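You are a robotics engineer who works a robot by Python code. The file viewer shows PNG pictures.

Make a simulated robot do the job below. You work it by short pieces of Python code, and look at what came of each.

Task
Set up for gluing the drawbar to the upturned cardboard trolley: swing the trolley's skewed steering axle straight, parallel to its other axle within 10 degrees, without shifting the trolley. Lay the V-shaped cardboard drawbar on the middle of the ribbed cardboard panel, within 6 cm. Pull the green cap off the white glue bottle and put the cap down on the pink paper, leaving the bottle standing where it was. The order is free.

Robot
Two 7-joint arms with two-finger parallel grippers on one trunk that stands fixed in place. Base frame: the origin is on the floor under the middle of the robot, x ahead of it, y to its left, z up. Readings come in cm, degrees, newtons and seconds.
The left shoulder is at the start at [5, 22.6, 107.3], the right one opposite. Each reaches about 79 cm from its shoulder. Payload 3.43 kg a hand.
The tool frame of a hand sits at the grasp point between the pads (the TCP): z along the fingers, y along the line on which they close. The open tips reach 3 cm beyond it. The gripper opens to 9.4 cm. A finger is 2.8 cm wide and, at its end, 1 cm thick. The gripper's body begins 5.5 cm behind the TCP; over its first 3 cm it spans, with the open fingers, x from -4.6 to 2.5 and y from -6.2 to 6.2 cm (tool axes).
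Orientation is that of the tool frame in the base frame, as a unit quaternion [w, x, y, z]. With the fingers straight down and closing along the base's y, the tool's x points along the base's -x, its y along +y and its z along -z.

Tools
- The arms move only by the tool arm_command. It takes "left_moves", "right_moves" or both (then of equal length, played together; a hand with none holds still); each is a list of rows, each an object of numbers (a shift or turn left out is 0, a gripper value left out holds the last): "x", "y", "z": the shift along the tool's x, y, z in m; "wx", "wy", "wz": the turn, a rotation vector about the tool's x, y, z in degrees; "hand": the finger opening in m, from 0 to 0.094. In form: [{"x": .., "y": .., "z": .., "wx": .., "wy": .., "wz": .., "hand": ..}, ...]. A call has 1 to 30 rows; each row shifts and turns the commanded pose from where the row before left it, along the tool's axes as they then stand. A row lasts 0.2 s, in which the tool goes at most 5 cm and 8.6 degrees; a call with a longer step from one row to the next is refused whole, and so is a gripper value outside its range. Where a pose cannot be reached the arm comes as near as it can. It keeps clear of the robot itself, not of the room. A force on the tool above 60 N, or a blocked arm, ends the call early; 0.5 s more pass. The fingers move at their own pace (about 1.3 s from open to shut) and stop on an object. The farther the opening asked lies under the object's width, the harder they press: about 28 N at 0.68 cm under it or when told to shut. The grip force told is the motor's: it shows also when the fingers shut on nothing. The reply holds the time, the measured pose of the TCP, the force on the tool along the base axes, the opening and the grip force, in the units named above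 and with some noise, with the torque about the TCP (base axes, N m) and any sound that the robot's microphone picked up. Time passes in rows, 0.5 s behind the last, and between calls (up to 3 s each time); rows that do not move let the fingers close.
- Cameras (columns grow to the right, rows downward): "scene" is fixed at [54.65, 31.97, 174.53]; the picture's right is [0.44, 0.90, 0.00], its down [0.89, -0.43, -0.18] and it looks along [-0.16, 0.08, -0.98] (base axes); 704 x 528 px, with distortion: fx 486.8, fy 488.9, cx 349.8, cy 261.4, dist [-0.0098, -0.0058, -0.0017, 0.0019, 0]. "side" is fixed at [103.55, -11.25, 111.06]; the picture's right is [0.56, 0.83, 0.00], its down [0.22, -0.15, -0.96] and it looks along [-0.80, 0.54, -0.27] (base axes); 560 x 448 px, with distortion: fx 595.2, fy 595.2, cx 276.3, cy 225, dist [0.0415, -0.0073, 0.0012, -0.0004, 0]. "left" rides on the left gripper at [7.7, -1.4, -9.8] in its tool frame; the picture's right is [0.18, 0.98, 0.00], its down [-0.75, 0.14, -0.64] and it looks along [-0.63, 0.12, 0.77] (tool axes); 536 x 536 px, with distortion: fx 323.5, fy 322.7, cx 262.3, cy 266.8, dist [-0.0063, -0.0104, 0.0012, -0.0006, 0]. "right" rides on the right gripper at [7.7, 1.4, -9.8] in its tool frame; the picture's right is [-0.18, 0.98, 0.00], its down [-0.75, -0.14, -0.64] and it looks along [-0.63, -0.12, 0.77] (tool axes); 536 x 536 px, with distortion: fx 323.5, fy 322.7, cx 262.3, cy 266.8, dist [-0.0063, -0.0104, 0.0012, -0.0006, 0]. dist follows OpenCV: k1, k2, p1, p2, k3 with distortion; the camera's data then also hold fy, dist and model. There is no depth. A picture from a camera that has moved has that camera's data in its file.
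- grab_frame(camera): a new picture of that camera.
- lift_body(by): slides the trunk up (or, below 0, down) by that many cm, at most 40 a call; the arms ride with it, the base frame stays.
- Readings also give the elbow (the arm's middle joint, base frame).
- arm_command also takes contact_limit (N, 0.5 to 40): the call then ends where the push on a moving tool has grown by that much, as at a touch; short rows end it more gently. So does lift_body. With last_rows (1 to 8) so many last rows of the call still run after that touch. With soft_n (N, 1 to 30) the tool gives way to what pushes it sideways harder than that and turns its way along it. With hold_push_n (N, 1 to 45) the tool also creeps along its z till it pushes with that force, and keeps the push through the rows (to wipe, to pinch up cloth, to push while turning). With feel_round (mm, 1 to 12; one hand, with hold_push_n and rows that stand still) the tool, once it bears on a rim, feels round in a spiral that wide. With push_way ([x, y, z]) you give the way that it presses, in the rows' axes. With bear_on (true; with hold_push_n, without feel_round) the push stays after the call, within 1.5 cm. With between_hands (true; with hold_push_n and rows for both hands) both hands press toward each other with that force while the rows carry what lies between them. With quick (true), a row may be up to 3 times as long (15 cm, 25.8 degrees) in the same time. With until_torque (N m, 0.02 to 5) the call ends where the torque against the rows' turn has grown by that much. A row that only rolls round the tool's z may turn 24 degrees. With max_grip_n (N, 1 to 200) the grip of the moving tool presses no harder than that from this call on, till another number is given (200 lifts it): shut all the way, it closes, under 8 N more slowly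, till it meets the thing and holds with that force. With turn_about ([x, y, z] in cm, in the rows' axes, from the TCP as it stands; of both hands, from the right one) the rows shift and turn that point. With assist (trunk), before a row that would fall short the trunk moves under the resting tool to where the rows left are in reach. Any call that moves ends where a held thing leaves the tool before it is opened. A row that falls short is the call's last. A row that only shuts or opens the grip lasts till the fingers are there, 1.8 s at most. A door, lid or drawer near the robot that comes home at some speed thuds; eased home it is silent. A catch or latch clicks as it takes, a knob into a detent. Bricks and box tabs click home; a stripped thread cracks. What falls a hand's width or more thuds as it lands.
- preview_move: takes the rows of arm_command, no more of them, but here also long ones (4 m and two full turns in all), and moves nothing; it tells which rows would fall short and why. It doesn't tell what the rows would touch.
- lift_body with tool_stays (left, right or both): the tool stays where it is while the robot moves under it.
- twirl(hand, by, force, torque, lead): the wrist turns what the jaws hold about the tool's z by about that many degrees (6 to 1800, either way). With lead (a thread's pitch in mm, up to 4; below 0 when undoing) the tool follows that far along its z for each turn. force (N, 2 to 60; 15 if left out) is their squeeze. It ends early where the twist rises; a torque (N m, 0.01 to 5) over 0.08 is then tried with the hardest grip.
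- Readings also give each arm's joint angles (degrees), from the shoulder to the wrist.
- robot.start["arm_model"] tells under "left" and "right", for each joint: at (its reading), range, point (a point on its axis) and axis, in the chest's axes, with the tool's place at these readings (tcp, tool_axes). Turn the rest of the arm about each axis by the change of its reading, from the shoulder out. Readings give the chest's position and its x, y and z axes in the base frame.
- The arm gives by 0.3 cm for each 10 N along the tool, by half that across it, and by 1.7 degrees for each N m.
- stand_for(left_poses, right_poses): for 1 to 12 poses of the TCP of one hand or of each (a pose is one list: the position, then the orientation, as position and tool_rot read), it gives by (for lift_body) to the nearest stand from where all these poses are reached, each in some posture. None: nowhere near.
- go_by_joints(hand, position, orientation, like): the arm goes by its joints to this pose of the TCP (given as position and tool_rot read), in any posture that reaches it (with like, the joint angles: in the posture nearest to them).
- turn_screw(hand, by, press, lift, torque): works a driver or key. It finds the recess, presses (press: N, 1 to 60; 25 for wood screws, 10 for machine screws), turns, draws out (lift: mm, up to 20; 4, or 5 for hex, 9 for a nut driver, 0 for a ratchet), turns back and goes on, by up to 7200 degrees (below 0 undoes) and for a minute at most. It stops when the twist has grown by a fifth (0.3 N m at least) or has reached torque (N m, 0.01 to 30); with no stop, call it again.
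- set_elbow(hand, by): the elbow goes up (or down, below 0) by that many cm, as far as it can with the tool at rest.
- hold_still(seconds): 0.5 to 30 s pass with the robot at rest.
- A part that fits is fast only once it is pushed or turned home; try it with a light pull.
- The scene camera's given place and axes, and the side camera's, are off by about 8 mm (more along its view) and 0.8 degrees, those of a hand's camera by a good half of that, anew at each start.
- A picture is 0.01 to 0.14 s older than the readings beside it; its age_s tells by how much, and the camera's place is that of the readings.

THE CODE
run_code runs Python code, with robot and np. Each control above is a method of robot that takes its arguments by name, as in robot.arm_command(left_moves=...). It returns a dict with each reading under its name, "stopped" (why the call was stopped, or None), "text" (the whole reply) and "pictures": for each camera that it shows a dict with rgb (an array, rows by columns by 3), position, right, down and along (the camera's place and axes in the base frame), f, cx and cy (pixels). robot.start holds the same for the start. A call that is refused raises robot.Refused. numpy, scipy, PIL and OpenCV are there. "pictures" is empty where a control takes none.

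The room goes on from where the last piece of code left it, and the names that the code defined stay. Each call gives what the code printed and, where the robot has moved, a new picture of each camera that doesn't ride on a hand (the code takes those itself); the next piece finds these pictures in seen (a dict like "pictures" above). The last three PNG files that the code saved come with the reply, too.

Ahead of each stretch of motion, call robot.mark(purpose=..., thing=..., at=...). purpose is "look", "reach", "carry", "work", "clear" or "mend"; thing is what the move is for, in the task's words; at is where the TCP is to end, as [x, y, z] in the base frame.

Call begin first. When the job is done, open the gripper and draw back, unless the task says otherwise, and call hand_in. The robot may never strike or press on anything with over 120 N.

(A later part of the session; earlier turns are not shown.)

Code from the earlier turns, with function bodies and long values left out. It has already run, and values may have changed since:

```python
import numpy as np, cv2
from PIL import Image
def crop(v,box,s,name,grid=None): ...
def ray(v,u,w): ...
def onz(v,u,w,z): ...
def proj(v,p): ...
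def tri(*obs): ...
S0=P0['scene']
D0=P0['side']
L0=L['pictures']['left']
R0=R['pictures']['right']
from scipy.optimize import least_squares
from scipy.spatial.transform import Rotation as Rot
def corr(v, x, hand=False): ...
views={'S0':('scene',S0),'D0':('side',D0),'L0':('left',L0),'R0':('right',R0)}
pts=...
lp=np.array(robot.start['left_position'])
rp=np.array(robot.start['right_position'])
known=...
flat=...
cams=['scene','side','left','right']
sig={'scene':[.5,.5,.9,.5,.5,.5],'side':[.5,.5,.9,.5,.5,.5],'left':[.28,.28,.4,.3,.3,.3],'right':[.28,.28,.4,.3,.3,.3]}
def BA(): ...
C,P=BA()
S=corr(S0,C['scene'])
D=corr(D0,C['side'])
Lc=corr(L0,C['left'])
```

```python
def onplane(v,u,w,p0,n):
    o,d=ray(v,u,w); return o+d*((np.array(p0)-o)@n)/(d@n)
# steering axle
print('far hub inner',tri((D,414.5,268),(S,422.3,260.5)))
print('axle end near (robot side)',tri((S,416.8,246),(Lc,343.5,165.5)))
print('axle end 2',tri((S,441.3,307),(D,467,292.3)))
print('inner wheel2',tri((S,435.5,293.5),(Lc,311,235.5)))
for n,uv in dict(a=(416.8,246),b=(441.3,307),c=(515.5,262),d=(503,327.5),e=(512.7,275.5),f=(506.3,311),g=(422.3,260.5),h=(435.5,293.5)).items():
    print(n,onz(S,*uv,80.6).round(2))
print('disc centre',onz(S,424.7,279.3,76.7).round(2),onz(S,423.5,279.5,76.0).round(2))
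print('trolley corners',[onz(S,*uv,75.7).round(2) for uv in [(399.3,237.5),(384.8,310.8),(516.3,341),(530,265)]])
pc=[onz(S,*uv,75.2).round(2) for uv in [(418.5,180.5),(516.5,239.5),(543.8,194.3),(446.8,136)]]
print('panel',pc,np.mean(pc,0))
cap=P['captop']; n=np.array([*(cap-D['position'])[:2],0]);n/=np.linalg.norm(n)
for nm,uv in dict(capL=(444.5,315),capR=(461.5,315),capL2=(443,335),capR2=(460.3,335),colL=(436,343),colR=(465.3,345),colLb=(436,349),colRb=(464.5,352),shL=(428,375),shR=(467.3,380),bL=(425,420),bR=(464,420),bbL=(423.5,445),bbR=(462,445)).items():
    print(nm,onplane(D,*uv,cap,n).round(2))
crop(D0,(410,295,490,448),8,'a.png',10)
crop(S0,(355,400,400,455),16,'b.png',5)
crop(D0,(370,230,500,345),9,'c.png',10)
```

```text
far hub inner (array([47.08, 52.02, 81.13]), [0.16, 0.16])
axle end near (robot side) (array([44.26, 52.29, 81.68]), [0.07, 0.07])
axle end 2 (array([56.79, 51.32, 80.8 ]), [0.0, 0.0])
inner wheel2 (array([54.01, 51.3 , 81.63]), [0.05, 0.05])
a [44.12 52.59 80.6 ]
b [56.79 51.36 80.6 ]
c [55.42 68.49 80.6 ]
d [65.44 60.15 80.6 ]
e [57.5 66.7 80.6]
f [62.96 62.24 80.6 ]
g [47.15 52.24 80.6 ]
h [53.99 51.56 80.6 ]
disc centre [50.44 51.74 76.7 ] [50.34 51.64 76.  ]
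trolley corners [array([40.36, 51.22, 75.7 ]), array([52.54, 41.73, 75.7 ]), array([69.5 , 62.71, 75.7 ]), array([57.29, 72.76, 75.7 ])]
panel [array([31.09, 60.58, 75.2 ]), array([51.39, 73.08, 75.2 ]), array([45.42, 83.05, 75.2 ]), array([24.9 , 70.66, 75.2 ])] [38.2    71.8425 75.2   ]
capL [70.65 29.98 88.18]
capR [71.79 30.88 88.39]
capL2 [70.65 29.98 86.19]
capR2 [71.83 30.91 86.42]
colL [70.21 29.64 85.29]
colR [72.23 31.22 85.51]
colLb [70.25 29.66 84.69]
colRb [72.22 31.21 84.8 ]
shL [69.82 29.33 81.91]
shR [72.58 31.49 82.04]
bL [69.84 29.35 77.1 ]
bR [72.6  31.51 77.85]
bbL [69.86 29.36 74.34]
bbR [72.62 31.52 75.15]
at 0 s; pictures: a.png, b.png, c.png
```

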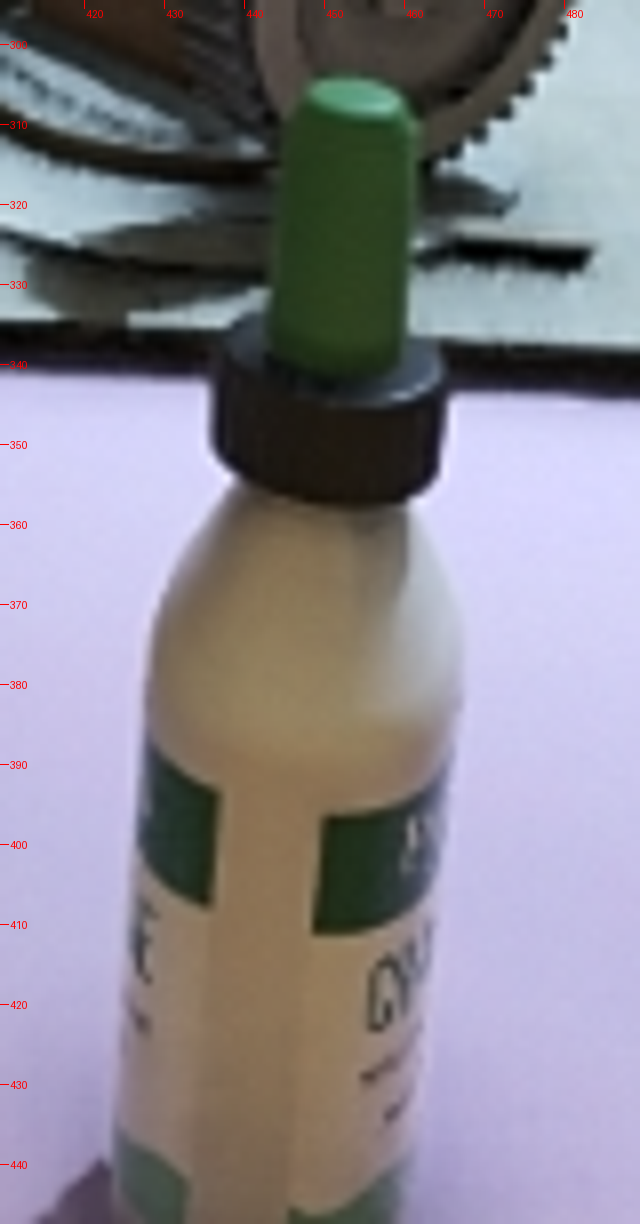

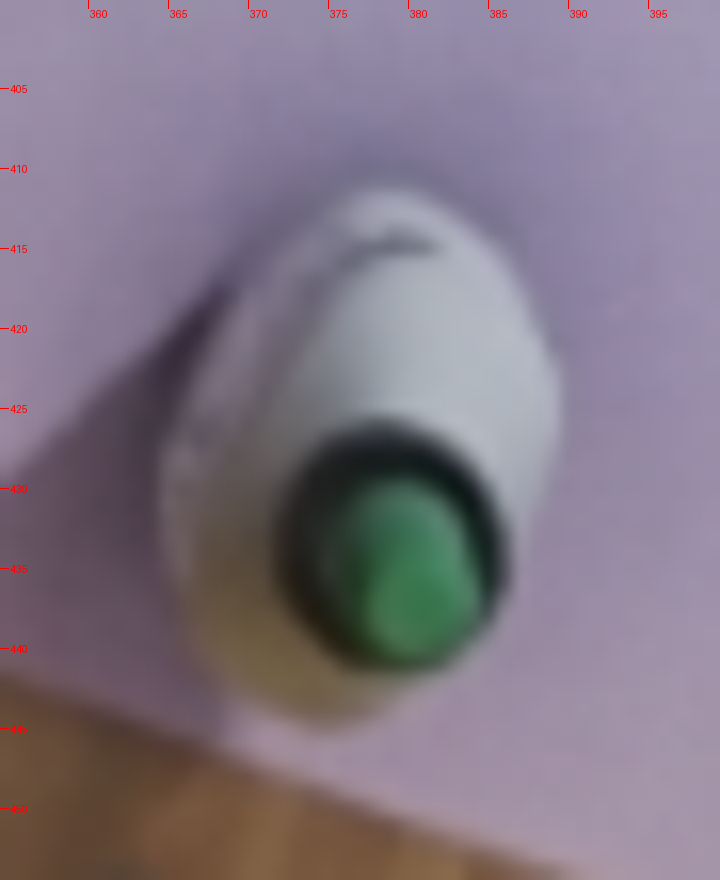

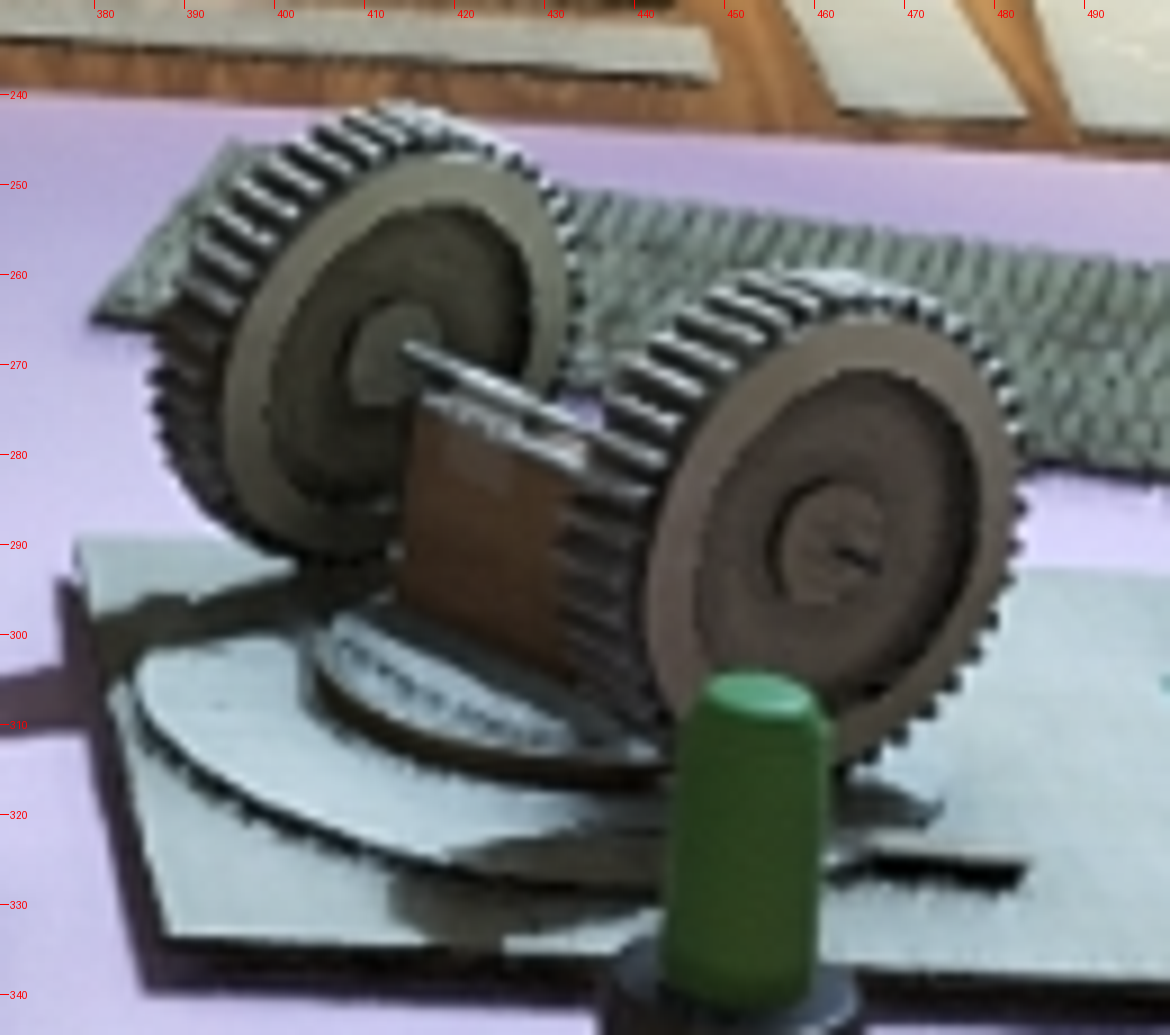

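```python
def Rq(q): return Rot.from_quat([q[1],q[2],q[3],q[0]]).as_matrix()
def qR(M):
    q=Rot.from_matrix(M).as_quat(); return [float(q[3]),float(q[0]),float(q[1]),float(q[2])]
Rdown=np.diag([-1.,1,-1])
def ori(yaw,tilt=0,roll=0):
    # fingers lean by tilt from straight down toward heading yaw; roll about tool z
    return Rot.from_euler('z',yaw,degrees=True).as_matrix()@Rot.from_euler('y',-tilt,degrees=True).as_matrix()@Rdown@Rot.from_euler('z',roll,degrees=True).as_matrix()
print(ori(0,60).round(2))
def pose(p,M): return [float(a) for a in p]+qR(M)
for nm,p,M in [('body',[69.5,29,81],ori(39,80)),('cap',[69.5,29,87.8],ori(39,83)),('cap-5',[65.5,26,87.8],ori(39,83)),('put',[50,32,78.5],ori(50,50))]:
    try: print(nm,robot.stand_for(right_poses=[pose(p,M)])['text'])
    except Exception as e: print(nm,e)
for nm,p,M in [('body thin',[70.3,31.3,80],ori(-45,55)),('panel',[38.2,70,78.7],ori(50,0)),('panel t',[38.2,70,78.7],ori(50,12))]:
    try: print(nm,robot.stand_for(left_poses=[pose(p,M)])['text'])
    except Exception as e: print(nm,e)
crop(S0,(290,90,430,260),6,'a.png',10)
crop(S0,(0,230,200,390),6,'b.png',10)
print('paper edge',[onz(S,*uv,74.9).round(1) for uv in [(262,404),(311,268),(390,100),(600,170),(517,493)]])
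print('tabs',[onz(S,*uv,76.5).round(2) for uv in [(338,277.5),(330.8,280.8),(328.7,299),(328.5,335.3),(336.3,339),(360,309),(369.8,295),(365.5,290)]])
```

```text
[[-0.5   0.    0.87]
 [ 0.    1.    0.  ]
 [-0.87  0.   -0.5 ]]
body by: None
cap by: None
cap-5 by: None
put by: None
body thin by: None
panel by: None
panel t by: -10.0
paper edge [array([58.3, 11.7, 74.9]), array([38. , 32. , 74.9]), array([12. , 63.5, 74.9]), array([46. , 96.8, 74.9]), array([95. , 49. , 74.9])]
tabs [array([42.4 , 36.14, 76.5 ]), array([42.36, 34.53, 76.5 ]), array([45.49, 32.56, 76.5 ]), array([51.97, 29.4 , 76.5 ]), array([53.31, 30.48, 76.5 ]), array([50.05, 37.34, 76.5 ]), array([48.4 , 40.36, 76.5 ]), array([47.12, 40.03, 76.5 ])]
at 0 s; pictures: scene, side, a.png, b.png
```

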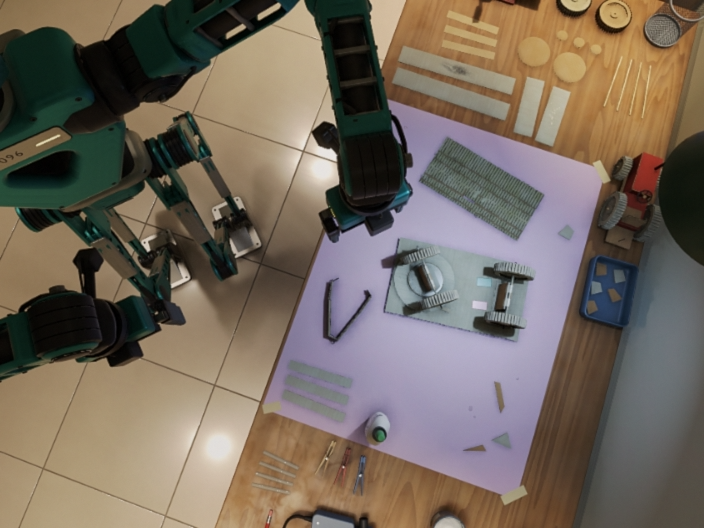

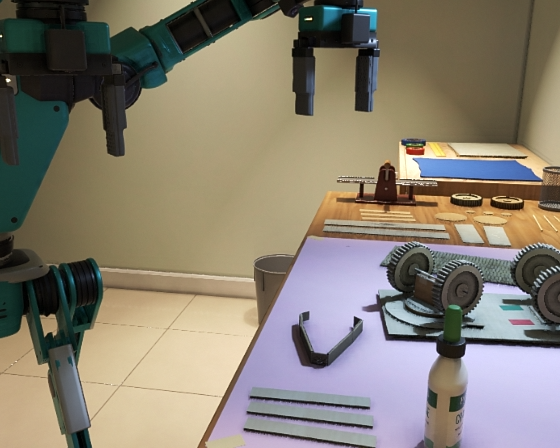

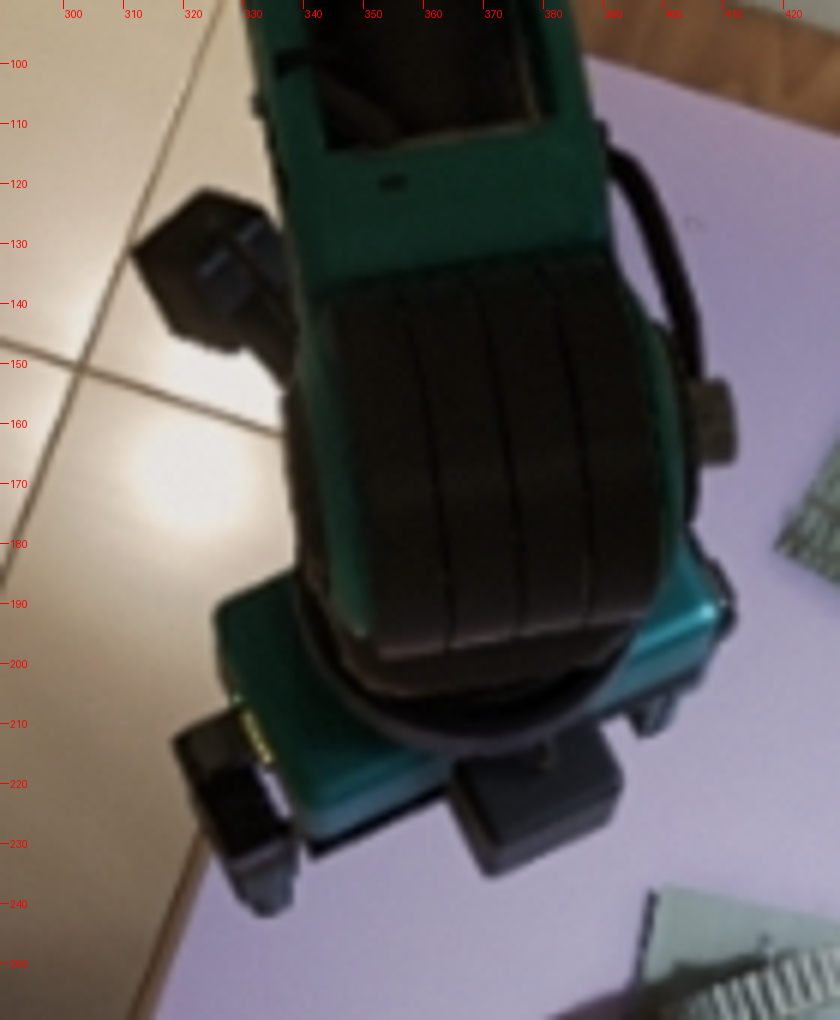

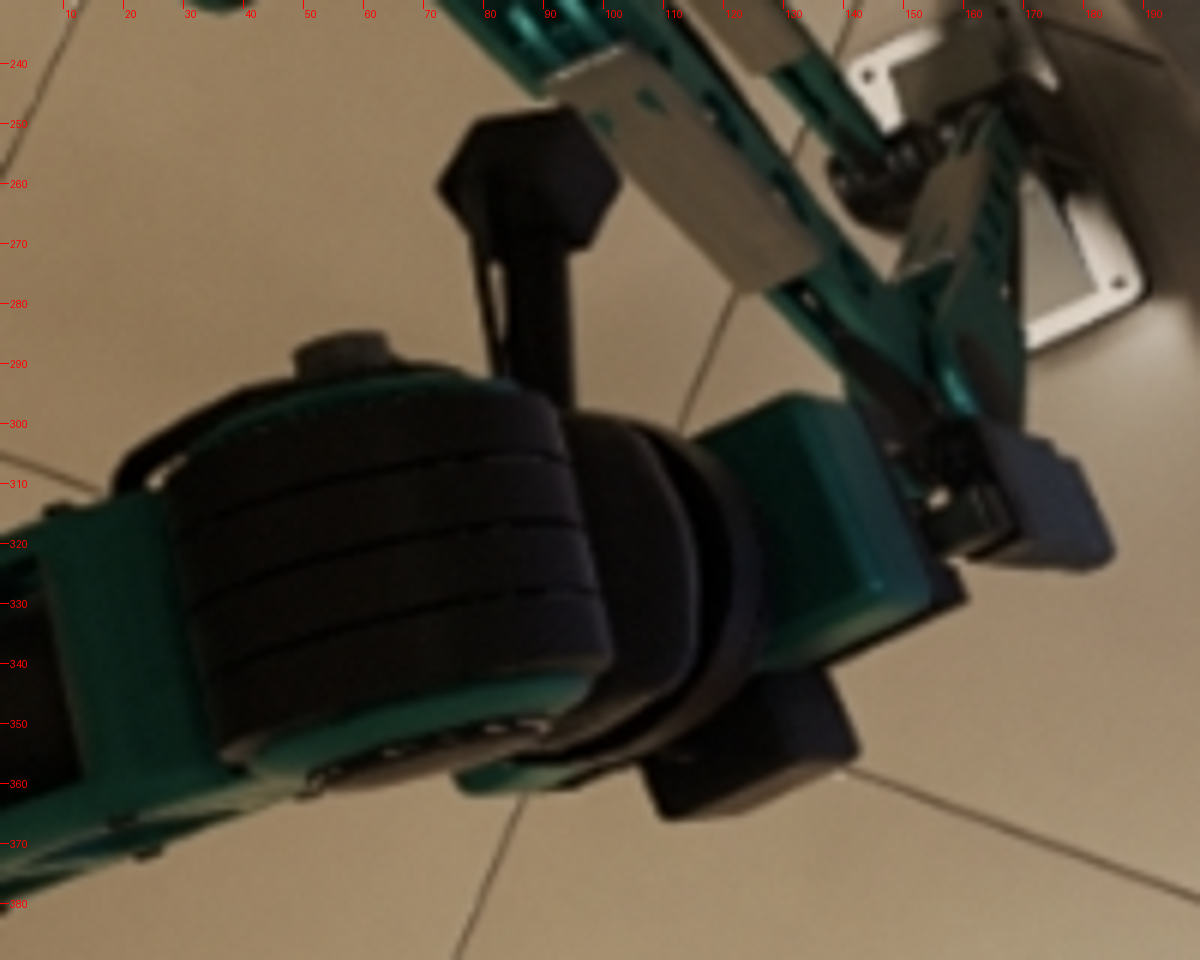

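```python
from scipy.spatial.transform import Slerp
st=robot.start
cur={'left':(np.array(st['left_position']),Rq(st['left_tool_rot'])),'right':(np.array(st['right_position']),Rq(st['right_tool_rot']))}
def row(a,b,hand=None):
    d=a[1].T@(np.array(b[0])-a[0])/100; w=Rot.from_matrix(a[1].T@b[1]).as_rotvec(degrees=True)
    r=dict(x=float(d[0]),y=float(d[1]),z=float(d[2]),wx=float(w[0]),wy=float(w[1]),wz=float(w[2]))
    if hand is not None: r['hand']=float(hand)
    return r
def rows_of(start,poses,hands=None):
    out=[];a=start
    for i,b in enumerate(poses):
        out.append(row(a,b,None if hands is None else hands[i]));a=b
    return out
def pv(hand,poses):
    r=robot.preview_move(**{hand+'_moves':rows_of(cur[hand],[(np.array(p,float),M) for p,M in poses])})
    return r
r=pv('left',[([38.2,70,88.7],ori(50,0))]);print(r)
r=pv('left',[([70.3,31.3,90],ori(-45,55))]);print(r['text'])
r=pv('right',[([50,32,88.5],ori(50,50))]);print(r['text'])
r=pv('right',[([69.5,29,97.8],ori(39,83))]);print(r['text'])
AM=st['arm_model']
def fk(hand,q,chest=(0,0,97.3)):
    m=AM[hand];Rm=np.eye(3);t=np.zeros(3);pts_=[]
    for i in range(7):
        p=np.array(m['point'][i]);a=np.array(m['axis'][i]);a=a/np.linalg.norm(a)
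        pts_.append(Rm@p+t+chest)
        Ri=Rot.from_rotvec(a*np.radians(q[i]-m['at'][i])).as_matrix()
        t=Rm@(p-Ri@p)+t;Rm=Rm@Ri
    return Rm@np.array(m['tcp'])+t+chest,Rm@np.array(m['tool_axes']).T,np.array(pts_)
for q4 in (2,10,20,30,40,50,60):
    q=list(AM['left']['at']);q[3]=q4;_,_,pp=fk('left',q);print(q4,np.linalg.norm(pp[5]-pp[1]).round(2))
```

```text
{'stopped': None, 'text': 'every row is in reach', 'every row is in reach': '', 'pictures': {}}
left hand would fall short: row 1 (row 1: joint 1, 5 at its end (1 is at the shoulder); short by 6.4 cm and 12.0 degrees; another posture of the arm reaches the last pose; with assist the robot looks for a place from which the rows are in reach)
right hand would fall short: row 1 (row 1: joint 2 at its end (1 is at the shoulder); short by 2.4 cm and 5.0 degrees; no clear posture reaches the last pose from here; it does with the tool turned by [13.0, -2.0, 8.0] degrees about the base axes; with assist the robot looks for a place from which the rows are in reach)
right hand would fall short: row 1 (row 1: joint 2 at its end (1 is at the shoulder); short by 6.3 cm and 15.0 degrees; no clear posture reaches the last pose from here; with assist the robot looks for a place from which the rows are in reach)
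2 59.84
10 59.9
20 59.57
30 58.78
40 57.54
50 55.87
60 53.77
at 0 s; pictures: scene, side
```

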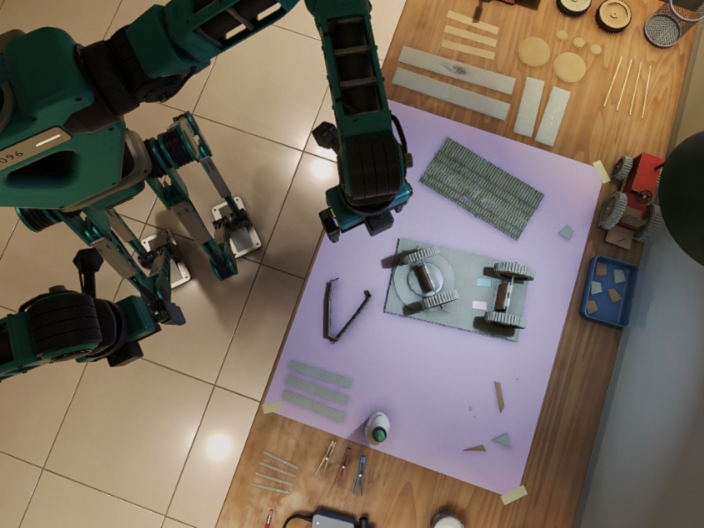

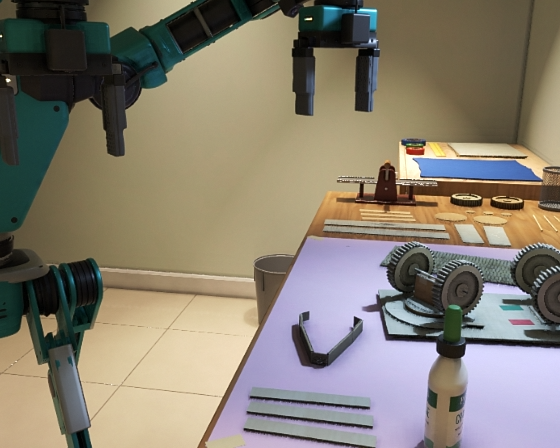

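```python
from PIL import ImageDraw
def overlay(v,box,s,name,curves,cols=None):
    x0,y0,x1,y1=box
    im=Image.fromarray(v['rgb'][y0:y1,x0:x1]).resize(((x1-x0)*s,(y1-y0)*s),Image.BICUBIC)
    d=ImageDraw.Draw(im)
    for i,c in enumerate(curves):
        uv=(proj(v,np.array(c))-[x0,y0]+0.5)*s
        col=cols[i] if cols else 'red'
        if len(uv)==1: d.ellipse([uv[0,0]-3,uv[0,1]-3,uv[0,0]+3,uv[0,1]+3],outline=col)
        else: d.line([tuple(a) for a in uv],fill=col,width=1)
    im.save(name); return im
def ell(c,a,b,ang,z,n=48):
    t=np.linspace(0,2*np.pi,n+1);u=np.array([np.cos(np.radians(ang)),np.sin(np.radians(ang))]);w=np.array([-u[1],u[0]])
    xy=np.array(c[:2])+np.outer(a*np.cos(t),u)+np.outer(b*np.sin(t),w)
    return np.c_[xy,np.full(n+1,z)]
print(tri((S,380.7,437.6),(D,453.5,306.5)))
print('collar',onz(S,379,433.5,85.3))
sil=[(378.7,411),(385.5,415),(388,419.5),(389.5,425),(387.7,431.5),(380,442.5),(375,445.3),(369.5,442.5),(366,437),(364.5,430),(365.8,423),(369,417.3),(374,413)]
def hull_d(c,a,b,ang,v,ps):
    E=np.vstack([ell(c,a,b,ang,75.2),ell(c,a,b,ang,82.0)])
    H=cv2.convexHull(proj(v,E).astype(np.float32))
    return [cv2.pointPolygonTest(H,(float(p[0]),float(p[1])),True) for p in ps]
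def f(x):
    return np.array(hull_d(x[:2],*x[2:],S,sil)+hull_d(x[:2],*x[2:],D,[(425,420),(464,420),(426.5,400),(465.7,400)])+hull_d(x[:2],*x[2:],Lc,[(173,281),(169,294),(141,280)]))
s=least_squares(f,[71.3,30.4,2.8,1.7,-45],diff_step=1e-3);print(s.x,s.fun.round(1))
bx=s.x
cv=[ell(bx[:2],*bx[2:],75.2),ell(bx[:2],*bx[2:],82),ell(bx[:2],1.27,1.27,0,85.8),ell(bx[:2],.75,.75,0,88.7)]
a=overlay(S,(355,400,400,455),14,'a.png',cv);b=overlay(D,(410,295,490,448),5,'b.png',cv);c=overlay(Lc,(120,255,190,325),11,'c.png',cv)
im=Image.new('RGB',(630+400+770,770));im.paste(a,(0,0));im.paste(b,(630,0));im.paste(c,(1030,0));im.save('d.png')
import os
for n in 'abc': os.remove(n+'.png')
```

```text
(array([71.43, 30.24, 89.23]), [0.07, 0.07])
collar [71.49121295 30.24280023 85.3       ]
[ 71.48201543  30.10914985   2.8095916    1.7339451  -59.78530171] [-0.1 -0.3 -0.4 -0.8 -0.3 -0.5 -0.7  1.6  0.6  0.2 -0.  -0.1  0.1  0.3
  0.2  0.3  0.3  0.5  0.5 -2.4]
at 0 s; pictures: d.png
```

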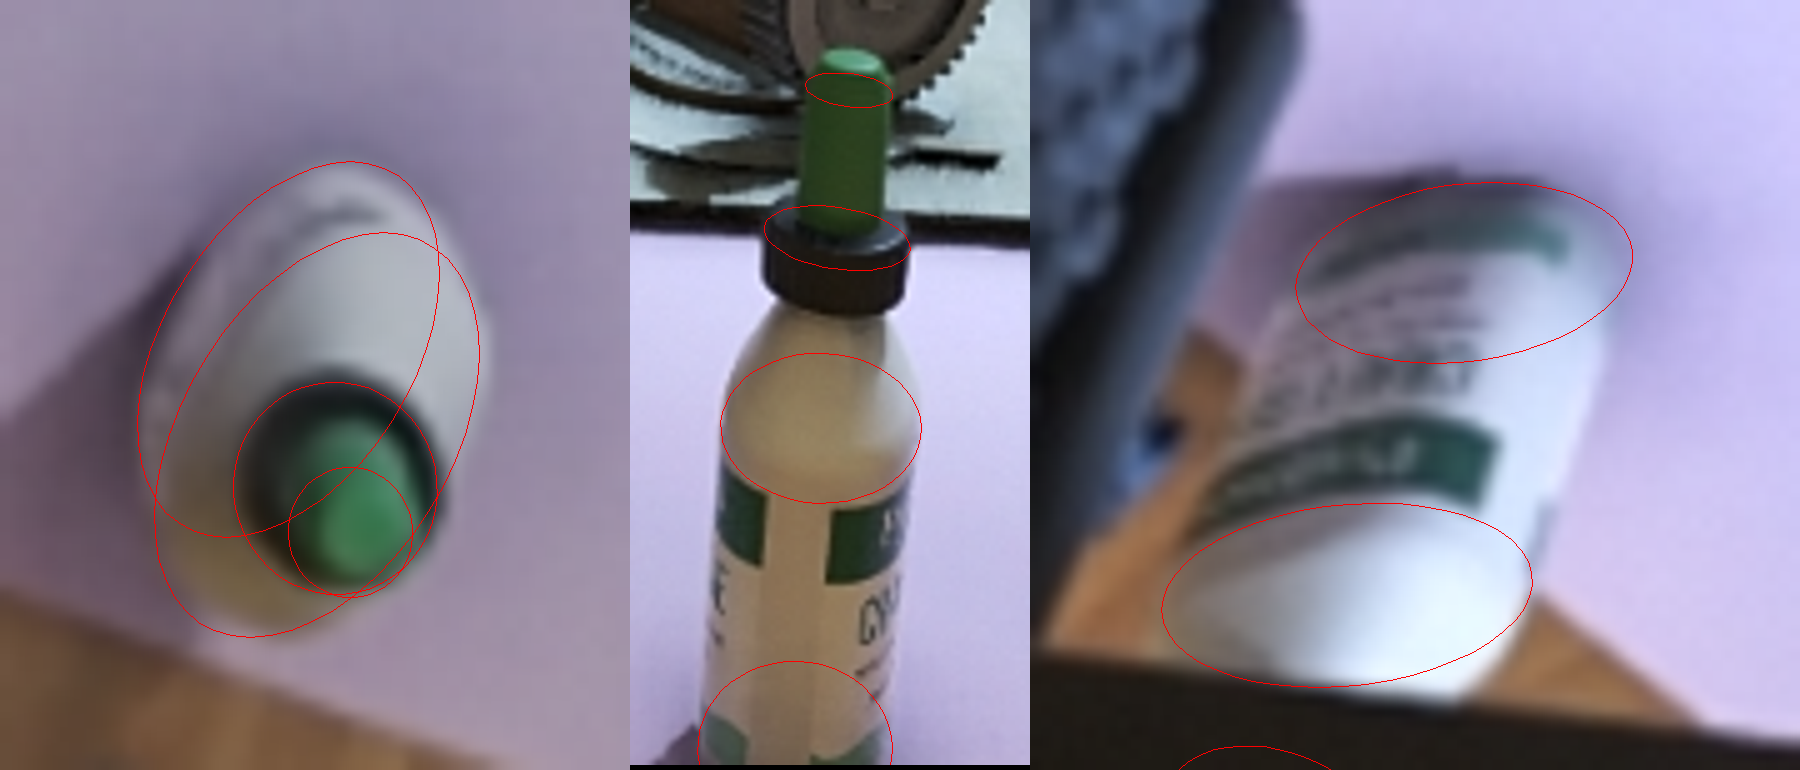

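```python
def ik(hand,p,M,cz,q0=None,n=12,margin=0,seed=0,wnear=0.0):
    rg=np.array(AM[hand]['range']);lo=rg[:,0]+margin;hi=rg[:,1]-margin
    rs=np.random.RandomState(seed);out=[]
    for k in range(n):
        x0=np.clip(np.array(q0 if q0 is not None else AM[hand]['at'],float)+(0 if k==0 else rs.randn(7)*50),lo+1e-3,hi-1e-3)
        def f(q):
            t,Rm,_=fk(hand,q,(0,0,cz))
            mid=(q-(lo+hi)/2)/((hi-lo)/2)
            return np.r_[t-p,Rot.from_matrix(Rm@M.T).as_rotvec()*20,0.03*mid**3,wnear*(q-x0)]
        s=least_squares(f,x0,bounds=(lo,hi),max_nfev=60)
        e=np.linalg.norm(s.fun[:6]);out.append((e,s.x))
    return out
def wrist(p,M): return np.array(p)-19*M[:,2]
def rfeas(p,M,cz):
    # right arm: best joint 2 margin over the elbow circle
    w=wrist(p,M);sh=np.array([5,-22.56,cz]);d=np.linalg.norm(w-sh)
    if d>59.8: return d,None
    al=np.degrees(np.arccos((30.4**2+d*d-29.46**2)/(2*30.4*d)))
    ad=np.degrees(np.arcsin((w-sh)[1]/d))
    return round(d,1),round(al-ad+2.5,1)
for cz in (107.3,97.3):
  for xy in [(50,28),(52,27),(53,29),(55,28)]:
    print(cz,xy,[(h,t,rfeas([*xy,78],ori(h,t),cz)) for h in (60,75,90) for t in (45,55)])
for nm,p,M in [('draw',[48.3,31.2,78.3],ori(-26,12)),('panel',[38.2,69.5,78.7],ori(45,12)),('ax0',[50.4,51.8,82],ori(-6,0)),('ax1',[50.4,51.8,82],ori(-39.5,0)),('bottle',[70.6,29.7,81.3],ori(31,65)),('bottle r',[70.6,29.7,79.3],ori(31,75,180)),('meet',[53,24,85],ori(-25,65)),('meet r',[53,24,85],ori(-25,75,180))]:
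    o=ik('left',np.array(p),M,97.3,n=5)
    print(nm,np.linalg.norm(wrist(p,M)-[5,22.56,97.3]).round(1))
    for e,q in o:
        if e<0.1: print('    ',q.round(0),fk('left',q)[2][3].round(0))
```

```text
107.3 (50, 28) [(60, 45, (np.float64(56.9), np.float64(-22.8))), (60, 55, (np.float64(55.7), np.float64(-18.0))), (75, 45, (np.float64(58.2), np.float64(-24.4))), (75, 55, (np.float64(57.3), np.float64(-19.2))), (90, 45, (np.float64(60.45627174469832), None)), (90, 55, (np.float64(59.90294780822719), None))]
107.3 (52, 27) [(60, 45, (np.float64(57.6), np.float64(-23.0))), (60, 55, (np.float64(56.4), np.float64(-18.0))), (75, 45, (np.float64(59.0), np.float64(-26.4))), (75, 55, (np.float64(58.1), np.float64(-20.3))), (90, 45, (np.float64(61.365388053477645), None)), (90, 55, (np.float64(60.855327899849264), None))]
107.3 (53, 29) [(60, 45, (np.float64(59.6), np.float64(-34.1))), (60, 55, (np.float64(58.4), np.float64(-25.6))), (75, 45, (np.float64(61.01313477450657), None)), (75, 55, (np.float64(60.05274765883088), None)), (90, 45, (np.float64(63.31832859120429), None)), (90, 55, (np.float64(62.75631743842375), None))]
107.3 (55, 28) [(60, 45, (np.float64(60.33424031547975), None)), (60, 55, (np.float64(59.1), np.float64(-27.5))), (75, 45, (np.float64(61.8751010693332), None)), (75, 55, (np.float64(60.94396362530131), None)), (90, 45, (np.float64(64.26477101234242), None)), (90, 55, (np.float64(63.7445147139359), None))]
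97.3 (50, 28) [(60, 45, (np.float64(54.9), np.float64(-19.6))), (60, 55, (np.float64(53.2), np.float64(-14.9))), (75, 45, (np.float64(56.3), np.float64(-19.9))), (75, 55, (np.float64(54.9), np.float64(-14.7))), (90, 45, (np.float64(58.6), np.float64(-25.3))), (90, 55, (np.float64(57.6), np.float64(-19.4)))]
97.3 (52, 27) [(60, 45, (np.float64(55.6), np.float64(-19.2))), (60, 55, (np.float64(53.9), np.float64(-14.2))), (75, 45, (np.float64(57.2), np.float64(-20.3))), (75, 55, (np.float64(55.8), np.float64(-14.8))), (90, 45, (np.float64(59.6), np.float64(-29.3))), (90, 55, (np.float64(58.6), np.float64(-21.4)))]
97.3 (53, 29) [(60, 45, (np.float64(57.7), np.float64(-26.2))), (60, 55, (np.float64(56.0), np.float64(-20.0))), (75, 45, (np.float64(59.2), np.float64(-29.8))), (75, 55, (np.float64(57.8), np.float64(-21.8))), (90, 45, (np.float64(61.5784971595979), None)), (90, 55, (np.float64(60.583119961302806), None))]
97.3 (55, 28) [(60, 45, (np.float64(58.5), np.float64(-27.2))), (60, 55, (np.float64(56.8), np.float64(-20.2))), (75, 45, (np.float64(60.093499724937686), None)), (75, 55, (np.float64(58.7), np.float64(-23.6))), (90, 45, (np.float64(62.55126993211006), None)), (90, 55, (np.float64(61.606186393320826), None))]
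draw 41.1
     [-49. 128.  33. 101. 109. -53.   7.] [ 21.  46. 109.]
     [ 63.  60. -56. 101.  77. -91.   9.] [20. 48. 91.]
     [-49. 128.  33. 101. 109. -53.   7.] [ 21.  46. 109.]
     [-44. 135.  23. 101. 118. -46.   3.] [ 22.  44. 112.]
     [-49. 129.  32. 101. 110. -52.   7.] [ 21.  46. 109.]
panel 53.6
     [-30. 103.  10.  61. 107. -67.  20.] [ 10.  52. 103.]
     [ 66.  85. -63.  61.  82. -81.  21.] [10. 53. 96.]
     [ 39.  82. -28.  61.  75. -85.  20.] [10. 52. 94.]
     [ -30.  115.  -10.   61.  -51.   56. -167.] [ 13.  50. 107.]
     [ 34.  80. -19.  61.  71. -88.  19.] [10. 52. 93.]
ax0 54.1
     [-56. 128.  31.  58. 124. -77. -14.] [ 22.  46. 107.]
     [  68.   55.  -39.   58.   60. -110.  -13.] [23. 47. 92.]
     [-55. 129.  27.  58. 128. -75. -16.] [ 22.  45. 107.]
     [-55. 129.  27.  58. 127. -75. -16.] [ 22.  45. 107.]
     [-56. 128.  31.  58. 124. -77. -14.] [ 22.  46. 107.]
ax1 54.1
     [-56. 128.  30.  58. 125. -76. -48.] [ 22.  46. 107.]
     [  68.   55.  -39.   58.   61. -110.  -47.] [23. 47. 92.]
     [-54. 131.  24.  58. 130. -74. -50.] [ 23.  45. 108.]
     [-56. 128.  31.  58. 124. -77. -48.] [ 22.  46. 107.]
     [-57. 127.  34.  58. 122. -77. -47.] [ 22.  46. 106.]
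bottle 51.5
bottle r 51.6
     [ 46.  14. -27.  69. 149.  59.  60.] [27. 29. 78.]
meet 33.8
     [-47. 120.  28. 119.   1. -19. 107.] [ 18.  48. 107.]
     [-47. 120.  28. 119.   1. -19. 107.] [ 18.  48. 107.]
     [-47. 120.  28. 119.   1. -19. 107.] [ 18.  48. 107.]
     [ 36.  63. -35. 119.  50. -43.  26.] [15. 49. 86.]
     [-47. 120.  28. 119.   1. -19. 107.] [ 18.  48. 107.]
meet r 33.5
     [-49. 121.  23. 120. 145.  29. 140.] [ 19.  48. 107.]
     [-47. 123.  20. 120. -37. -30. -37.] [ 19.  48. 108.]
     [-50. 120.  25. 120. 146.  28. 137.] [ 18.  48. 106.]
     [-47. 124.  20. 120. -37. -30. -36.] [ 19.  47. 108.]
     [-47. 124.  20. 120. -37. -30. -36.] [ 19.  47. 108.]
at 0 s; pictures: none, as the robot has not moved
```

```python
def seqL(dz,roll):
    t=70 if roll else 65
    w=[([48.3,31.2,86],ori(-26,10)),([48.3,31.2,78.3],ori(-26,10)),([47,33,91],ori(-20,10)),([36,52,91],ori(15,10)),([38.2,69.5,85],ori(45,10)),([38.2,69.5,78.7],ori(45,10)),([38,67,90],ori(35,8)),
    ([50.4,51.8,91],ori(-6,0)),([50.4,51.8,82],ori(-6,0)),([50.4,51.8,82],ori(-39.5,0)),([50.4,51.8,91],ori(-39.5,0)),
    ([63.5,25.4,84],ori(31,t,roll)),([70.6,29.7,80.3],ori(31,t,roll)),([68,29,84],ori(25,t,roll)),([51,24,84],ori(-40,t,roll))]
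    return [(np.array(p)+[0,0,dz],M) for p,M in w]
for dz in (0,10):
    for roll in (0,180):
        print(dz,roll,pv('left',seqL(dz,roll))['text'],'\n')
for dz in (0,5,10):
    w=[([45,13,97],ori(65,55)),([49.5,21.5,92.5],ori(68,55)),([49.5,21.5,97],ori(68,55)),([50.3,26.5,84],ori(62,55)),([50.3,26.5,78.4],ori(62,55))]
    print(dz,pv('right',[(np.array(p)+[0,0,dz],M) for p,M in w])['text'],'\n')
```

```text
0 0 every row is in reach 

0 180 every row is in reach 

10 0 left hand would fall short: row 12, 13, 14 (row 12: joint 1, 2 at its end (1 is at the shoulder); short by 1.7 cm and 5.0 degrees; another posture of the arm reaches the last pose; with assist the robot looks for a place from which the rows are in reach) 

10 180 left hand would fall short: row 12, 13, 14 (row 12: joint 1, 2 at its end (1 is at the shoulder); short by 5.6 cm and 21.0 degrees; another posture of the arm reaches the last pose; with assist the robot looks for a place from which the rows are in reach) 

0 every row is in reach 

5 every row is in reach 

10 every row is in reach
at 0 s; pictures: scene, side
```

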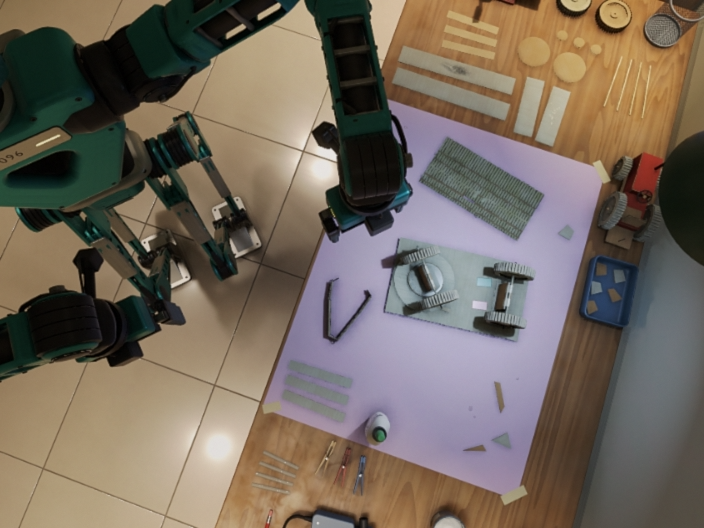

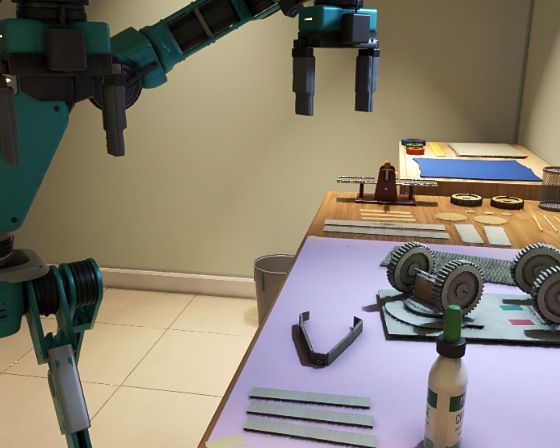

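```python
from scipy.interpolate import CubicSpline, PchipInterpolator
from scipy.spatial.transform import RotationSpline
last=dict(robot.start)
def sync(r):
    global last
    last=r
    for h in ('left','right'):
        cur[h]=(np.array(r[h+'_position'],float),Rq(r[h+'_tool_rot']))
def path(start,wps,v=4.0,w=7.5,n=None,ramp=2.0):
    # smooth way through the waypoints, eased at both ends; gives the poses of the rows
    ps=np.array([start[0]]+[np.array(p,float) for p,_ in wps]);Ms=Rot.from_matrix(np.array([start[1]]+[M for _,M in wps]))
    seg=[max(np.linalg.norm(ps[i+1]-ps[i])/v,np.degrees((Ms[i].inv()*Ms[i+1]).magnitude())/w,1e-3) for i in range(len(ps)-1)]
    t=np.r_[0,np.cumsum(seg)]
    fp=PchipInterpolator(t,ps);fr=RotationSpline(t,Ms) if len(ps)>2 else Slerp(t,Ms)
    tt=np.linspace(0,t[-1],400);pp=fp(tt);rr=fr(tt)
    ds=np.maximum(np.linalg.norm(np.diff(pp,axis=0),axis=1)/v,np.degrees((rr[:-1].inv()*rr[1:]).magnitude())/w)+1e-9
    s=np.r_[0,np.cumsum(ds)]
    N=n or int(np.ceil(s[-1]+ramp))
    k=np.arange(N)+0.5;sp=np.minimum(1,np.minimum(k,N-k)/ramp);u=np.cumsum(sp)/sp.sum()*s[-1]
    tu=np.clip(np.interp(u,s,tt),0,t[-1])
    return [(fp(x),fr(x).as_matrix()) for x in tu]
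def show(r):
    for h in ('left','right'):
        M=Rq(r[h+'_tool_rot']);z=M[:,2]
        print(h,r[h+'_position'],'z',z.round(3),'yaw_y',round(np.degrees(np.arctan2(-M[0,1],M[1,1])),1),'F',r[h+'_wrist_force'],'T',r[h+'_wrist_torque'],'w',r[h+'_grip_width'],'g',r[h+'_finger_force'],'q',r[h+'_joint angles'],'el',r[h+'_elbow'])
    print('t',r['t'],'stopped',r['stopped'],'chest',r['chest position'],{k:v for k,v in r.items() if 'sound' in k or 'heard' in k or 'short' in k})
def hands_ramp(a,b,N,f0=0,f1=1):
    return [a+(b-a)*min(1,max(0,((i+1)/N-f0)/(f1-f0))) for i in range(N)]
def go(hand,poses,hands=None,extra=(),**kw):
    rows=rows_of(cur[hand],poses,hands)+list(extra)
    r=robot.arm_command(**{hand+'_moves':rows},**kw);sync(r);show(r);return r
def snap(cam):
    v=robot.grab_frame(camera=cam)['pictures'][cam]
    return v,corr(v,C[cam])
Md=ori(-26.3,10)
tipd=np.array([47.8,31.42,75.4]);gd=tipd-3*Md[:,2]
pre=gd+[0,0,5.5]
ps=path(cur['left'],[(gd+[-1.5,2,13],ori(-20,8)),(pre,Md)])
print(len(ps),robot.preview_move(left_moves=rows_of(cur['left'],ps))['text'])
robot.mark(purpose='reach',thing='V-shaped cardboard drawbar',at=[float(a) for a in gd])
r=go('left',ps,[0.034]*len(ps))
L1,L1c=snap('left')
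legs=np.array([[42.4,36.14,76.5],[42.36,34.53,76.5],[45.49,32.56,76.5],[51.93,29.38,76.5],[53.34,30.55,76.5],[50.05,37.34,76.5],[48.48,40.36,76.5],[47.12,40.03,76.5]])
overlay(L1c,(0,0,536,400),2,'a.png',[legs,legs-[0,0,1.6]]);
```

```text
9 every row is in reach
left [47.39, 31.51, 83.91] z [ 0.161 -0.082 -0.984] yaw_y -26.1 F [-0.5, -0.5, 0.2] T [-0.01, 0.03, 0.04] w 3.45 g 0.1 q [-54.5, 128.7, 31.5, 101.4, 106.5, -48.5, 8.7] el [22.27, 45.87, 117.78]
right [40.66, 5.62, 103.55] z [ 0.  0. -1.] yaw_y 0.1 F [0.5, 0.1, -0.6] T [0.0, 0.0, 0.03] w 9.41 g 0.1 q [101.7, 2.5, -75.5, 81.6, -80.2, 106.3, -98.1] el [34.48, -21.95, 113.89]
t 2.3 stopped None chest [-0.01, 0.03, 107.24] {}
at 2 s; pictures: scene, side, a.png
```

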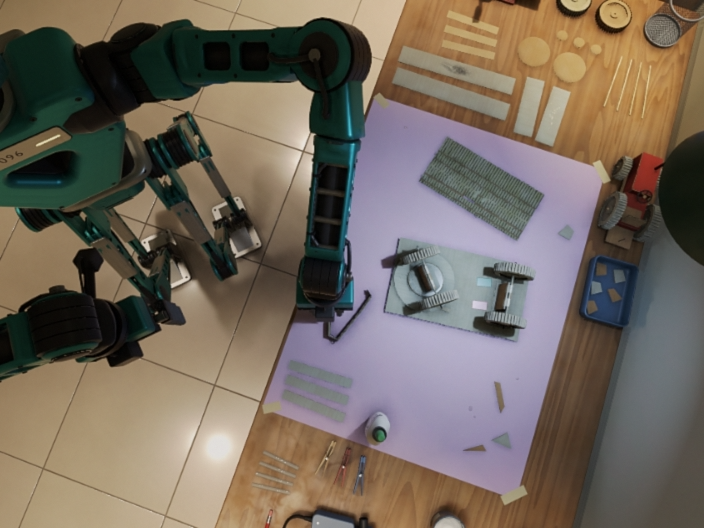

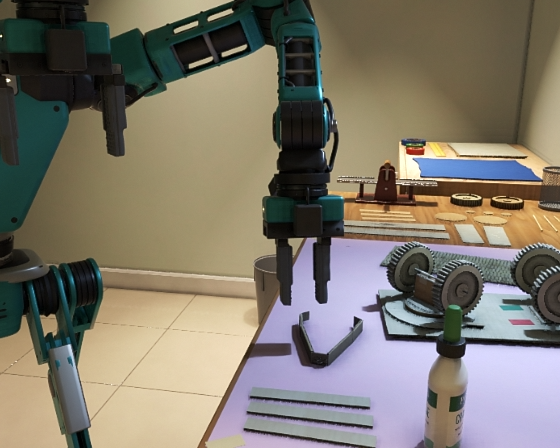

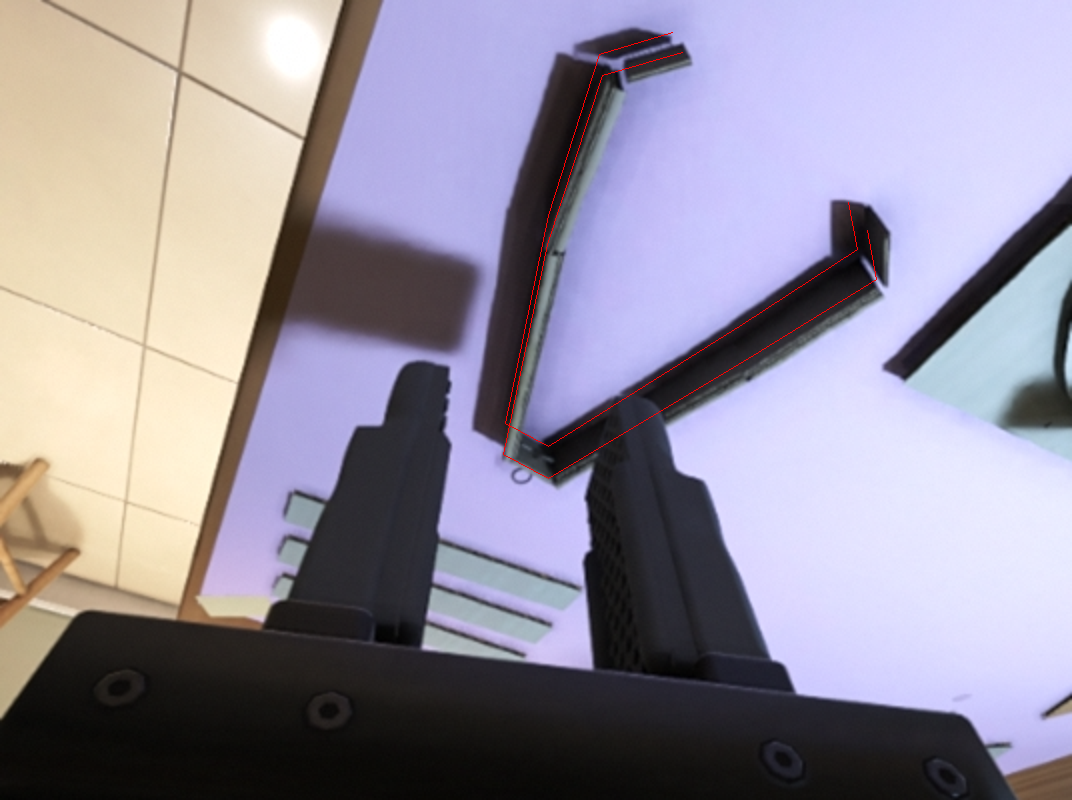

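```python
views['L1']=('left',L1); D1=seen['side']; views['D1']=('side',D1)
for n,uv in dict(elbR=(441,145.5),elbL=(309,43.5),tipR=(278,241.5),tipL=(254,229),B=(452,189),s1a=(147.5,246),s1b=(142.5,258),s1c=(290,294),s1d=(281.5,304),s3a=(139.5,287.5),tape1=(137,299)).items(): pts[n]['L1']=uv
pts['kinkL']=dict(L1=(279,126.5),L0=(173.5,129.5),R0=(527,91))
flat[3].append('kinkL')
C,P=BA()
S=corr(S0,C['scene']);D=corr(D0,C['side']);Lc=corr(L0,C['left']);L1c=corr(L1,C['left'])
p,M=cur['left']
def finger_box(p,M,w):
    out=[]
    for s in (-1,1):
        q=[(-1.4,w/2,3),(1.4,w/2,3),(1.4,w/2+1,3),(-1.4,w/2+1,3),(-1.4,w/2,3),(-1.4,w/2,0),(1.4,w/2,0),(1.4,w/2,3)]
        out.append(np.array([p+M@np.array([a,s*b,c]) for a,b,c in q]))
    return out
overlay(corr(D1,C['side']),(260,260,380,375),8,'a.png',finger_box(p,M,3.45))
legs=np.array([P[n] for n in ('elbL','kinkL','tipL','tipR','elbR')])
overlay(L1c,(180,0,480,300),4,'b.png',finger_box(p,M,3.45)+[legs,legs-[0,0,1.6]]);
```

```text
cost 20.193682372534333 207
scene [ 0.23  0.38  0.06 -0.8   0.31  0.11]
side [ 0.4   0.11  0.27 -0.2  -0.14 -0.12]
left [-0.18  0.01 -0.06 -0.01  0.07  0.24]
right [ 0.08  0.43  0.49 -0.32 -0.01  0.08]
A [40.65 51.05 75.83] [0.18 0.15 0.17]
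B [52.68 41.47 75.83] [0.16 0.15 0.15]
pink [60.14 59.14 75.91] [0.2  0.21 0.18]
cyan [56.34 62.3  75.88] [0.22 0.25 0.18]
captop [71.43 30.23 89.22] [0.18 0.2  0.17]
pan1 [31.38 60.25 75.36] [0.21 0.19 0.23]
pan2 [51.75 72.74 75.4 ] [0.24 0.27 0.25]
scrap [54.72 82.59 75.95] [0.28 0.38 0.38]
elbR [48.88 40.13 76.72] [0.16 0.14 0.14]
elbL [42.72 34.4  76.73] [0.15 0.12 0.14]
tipR [53.69 30.43 76.7 ] [0.16 0.13 0.13]
tipL [52.2  29.18 76.69] [0.16 0.13 0.13]
s1a [53.11 20.22 75.35] [0.17 0.13 0.14]
s1b [54.29 19.09 75.29] [0.17 0.13 0.13]
s1c [61.9  29.62 75.33] [0.17 0.17 0.14]
s1d [63.28 28.44 75.34] [0.17 0.16 0.14]
s3a [57.75 16.71 75.4 ] [0.17 0.13 0.13]
s3b [58.98 15.55 75.33] [0.18 0.13 0.14]
s3c [67.2  25.62 75.3 ] [0.19 0.18 0.16]
tape1 [59.5  14.92 75.13] [0.18 0.13 0.14]
tape2 [60.99 14.51 75.07] [0.18 0.14 0.15]
brown [77.9  54.37 75.11] [0.24 0.24 0.18]
kinkL [45.83 32.4  76.72] [0.16 0.13 0.15]
at 2 s; pictures: a.png, b.png
```

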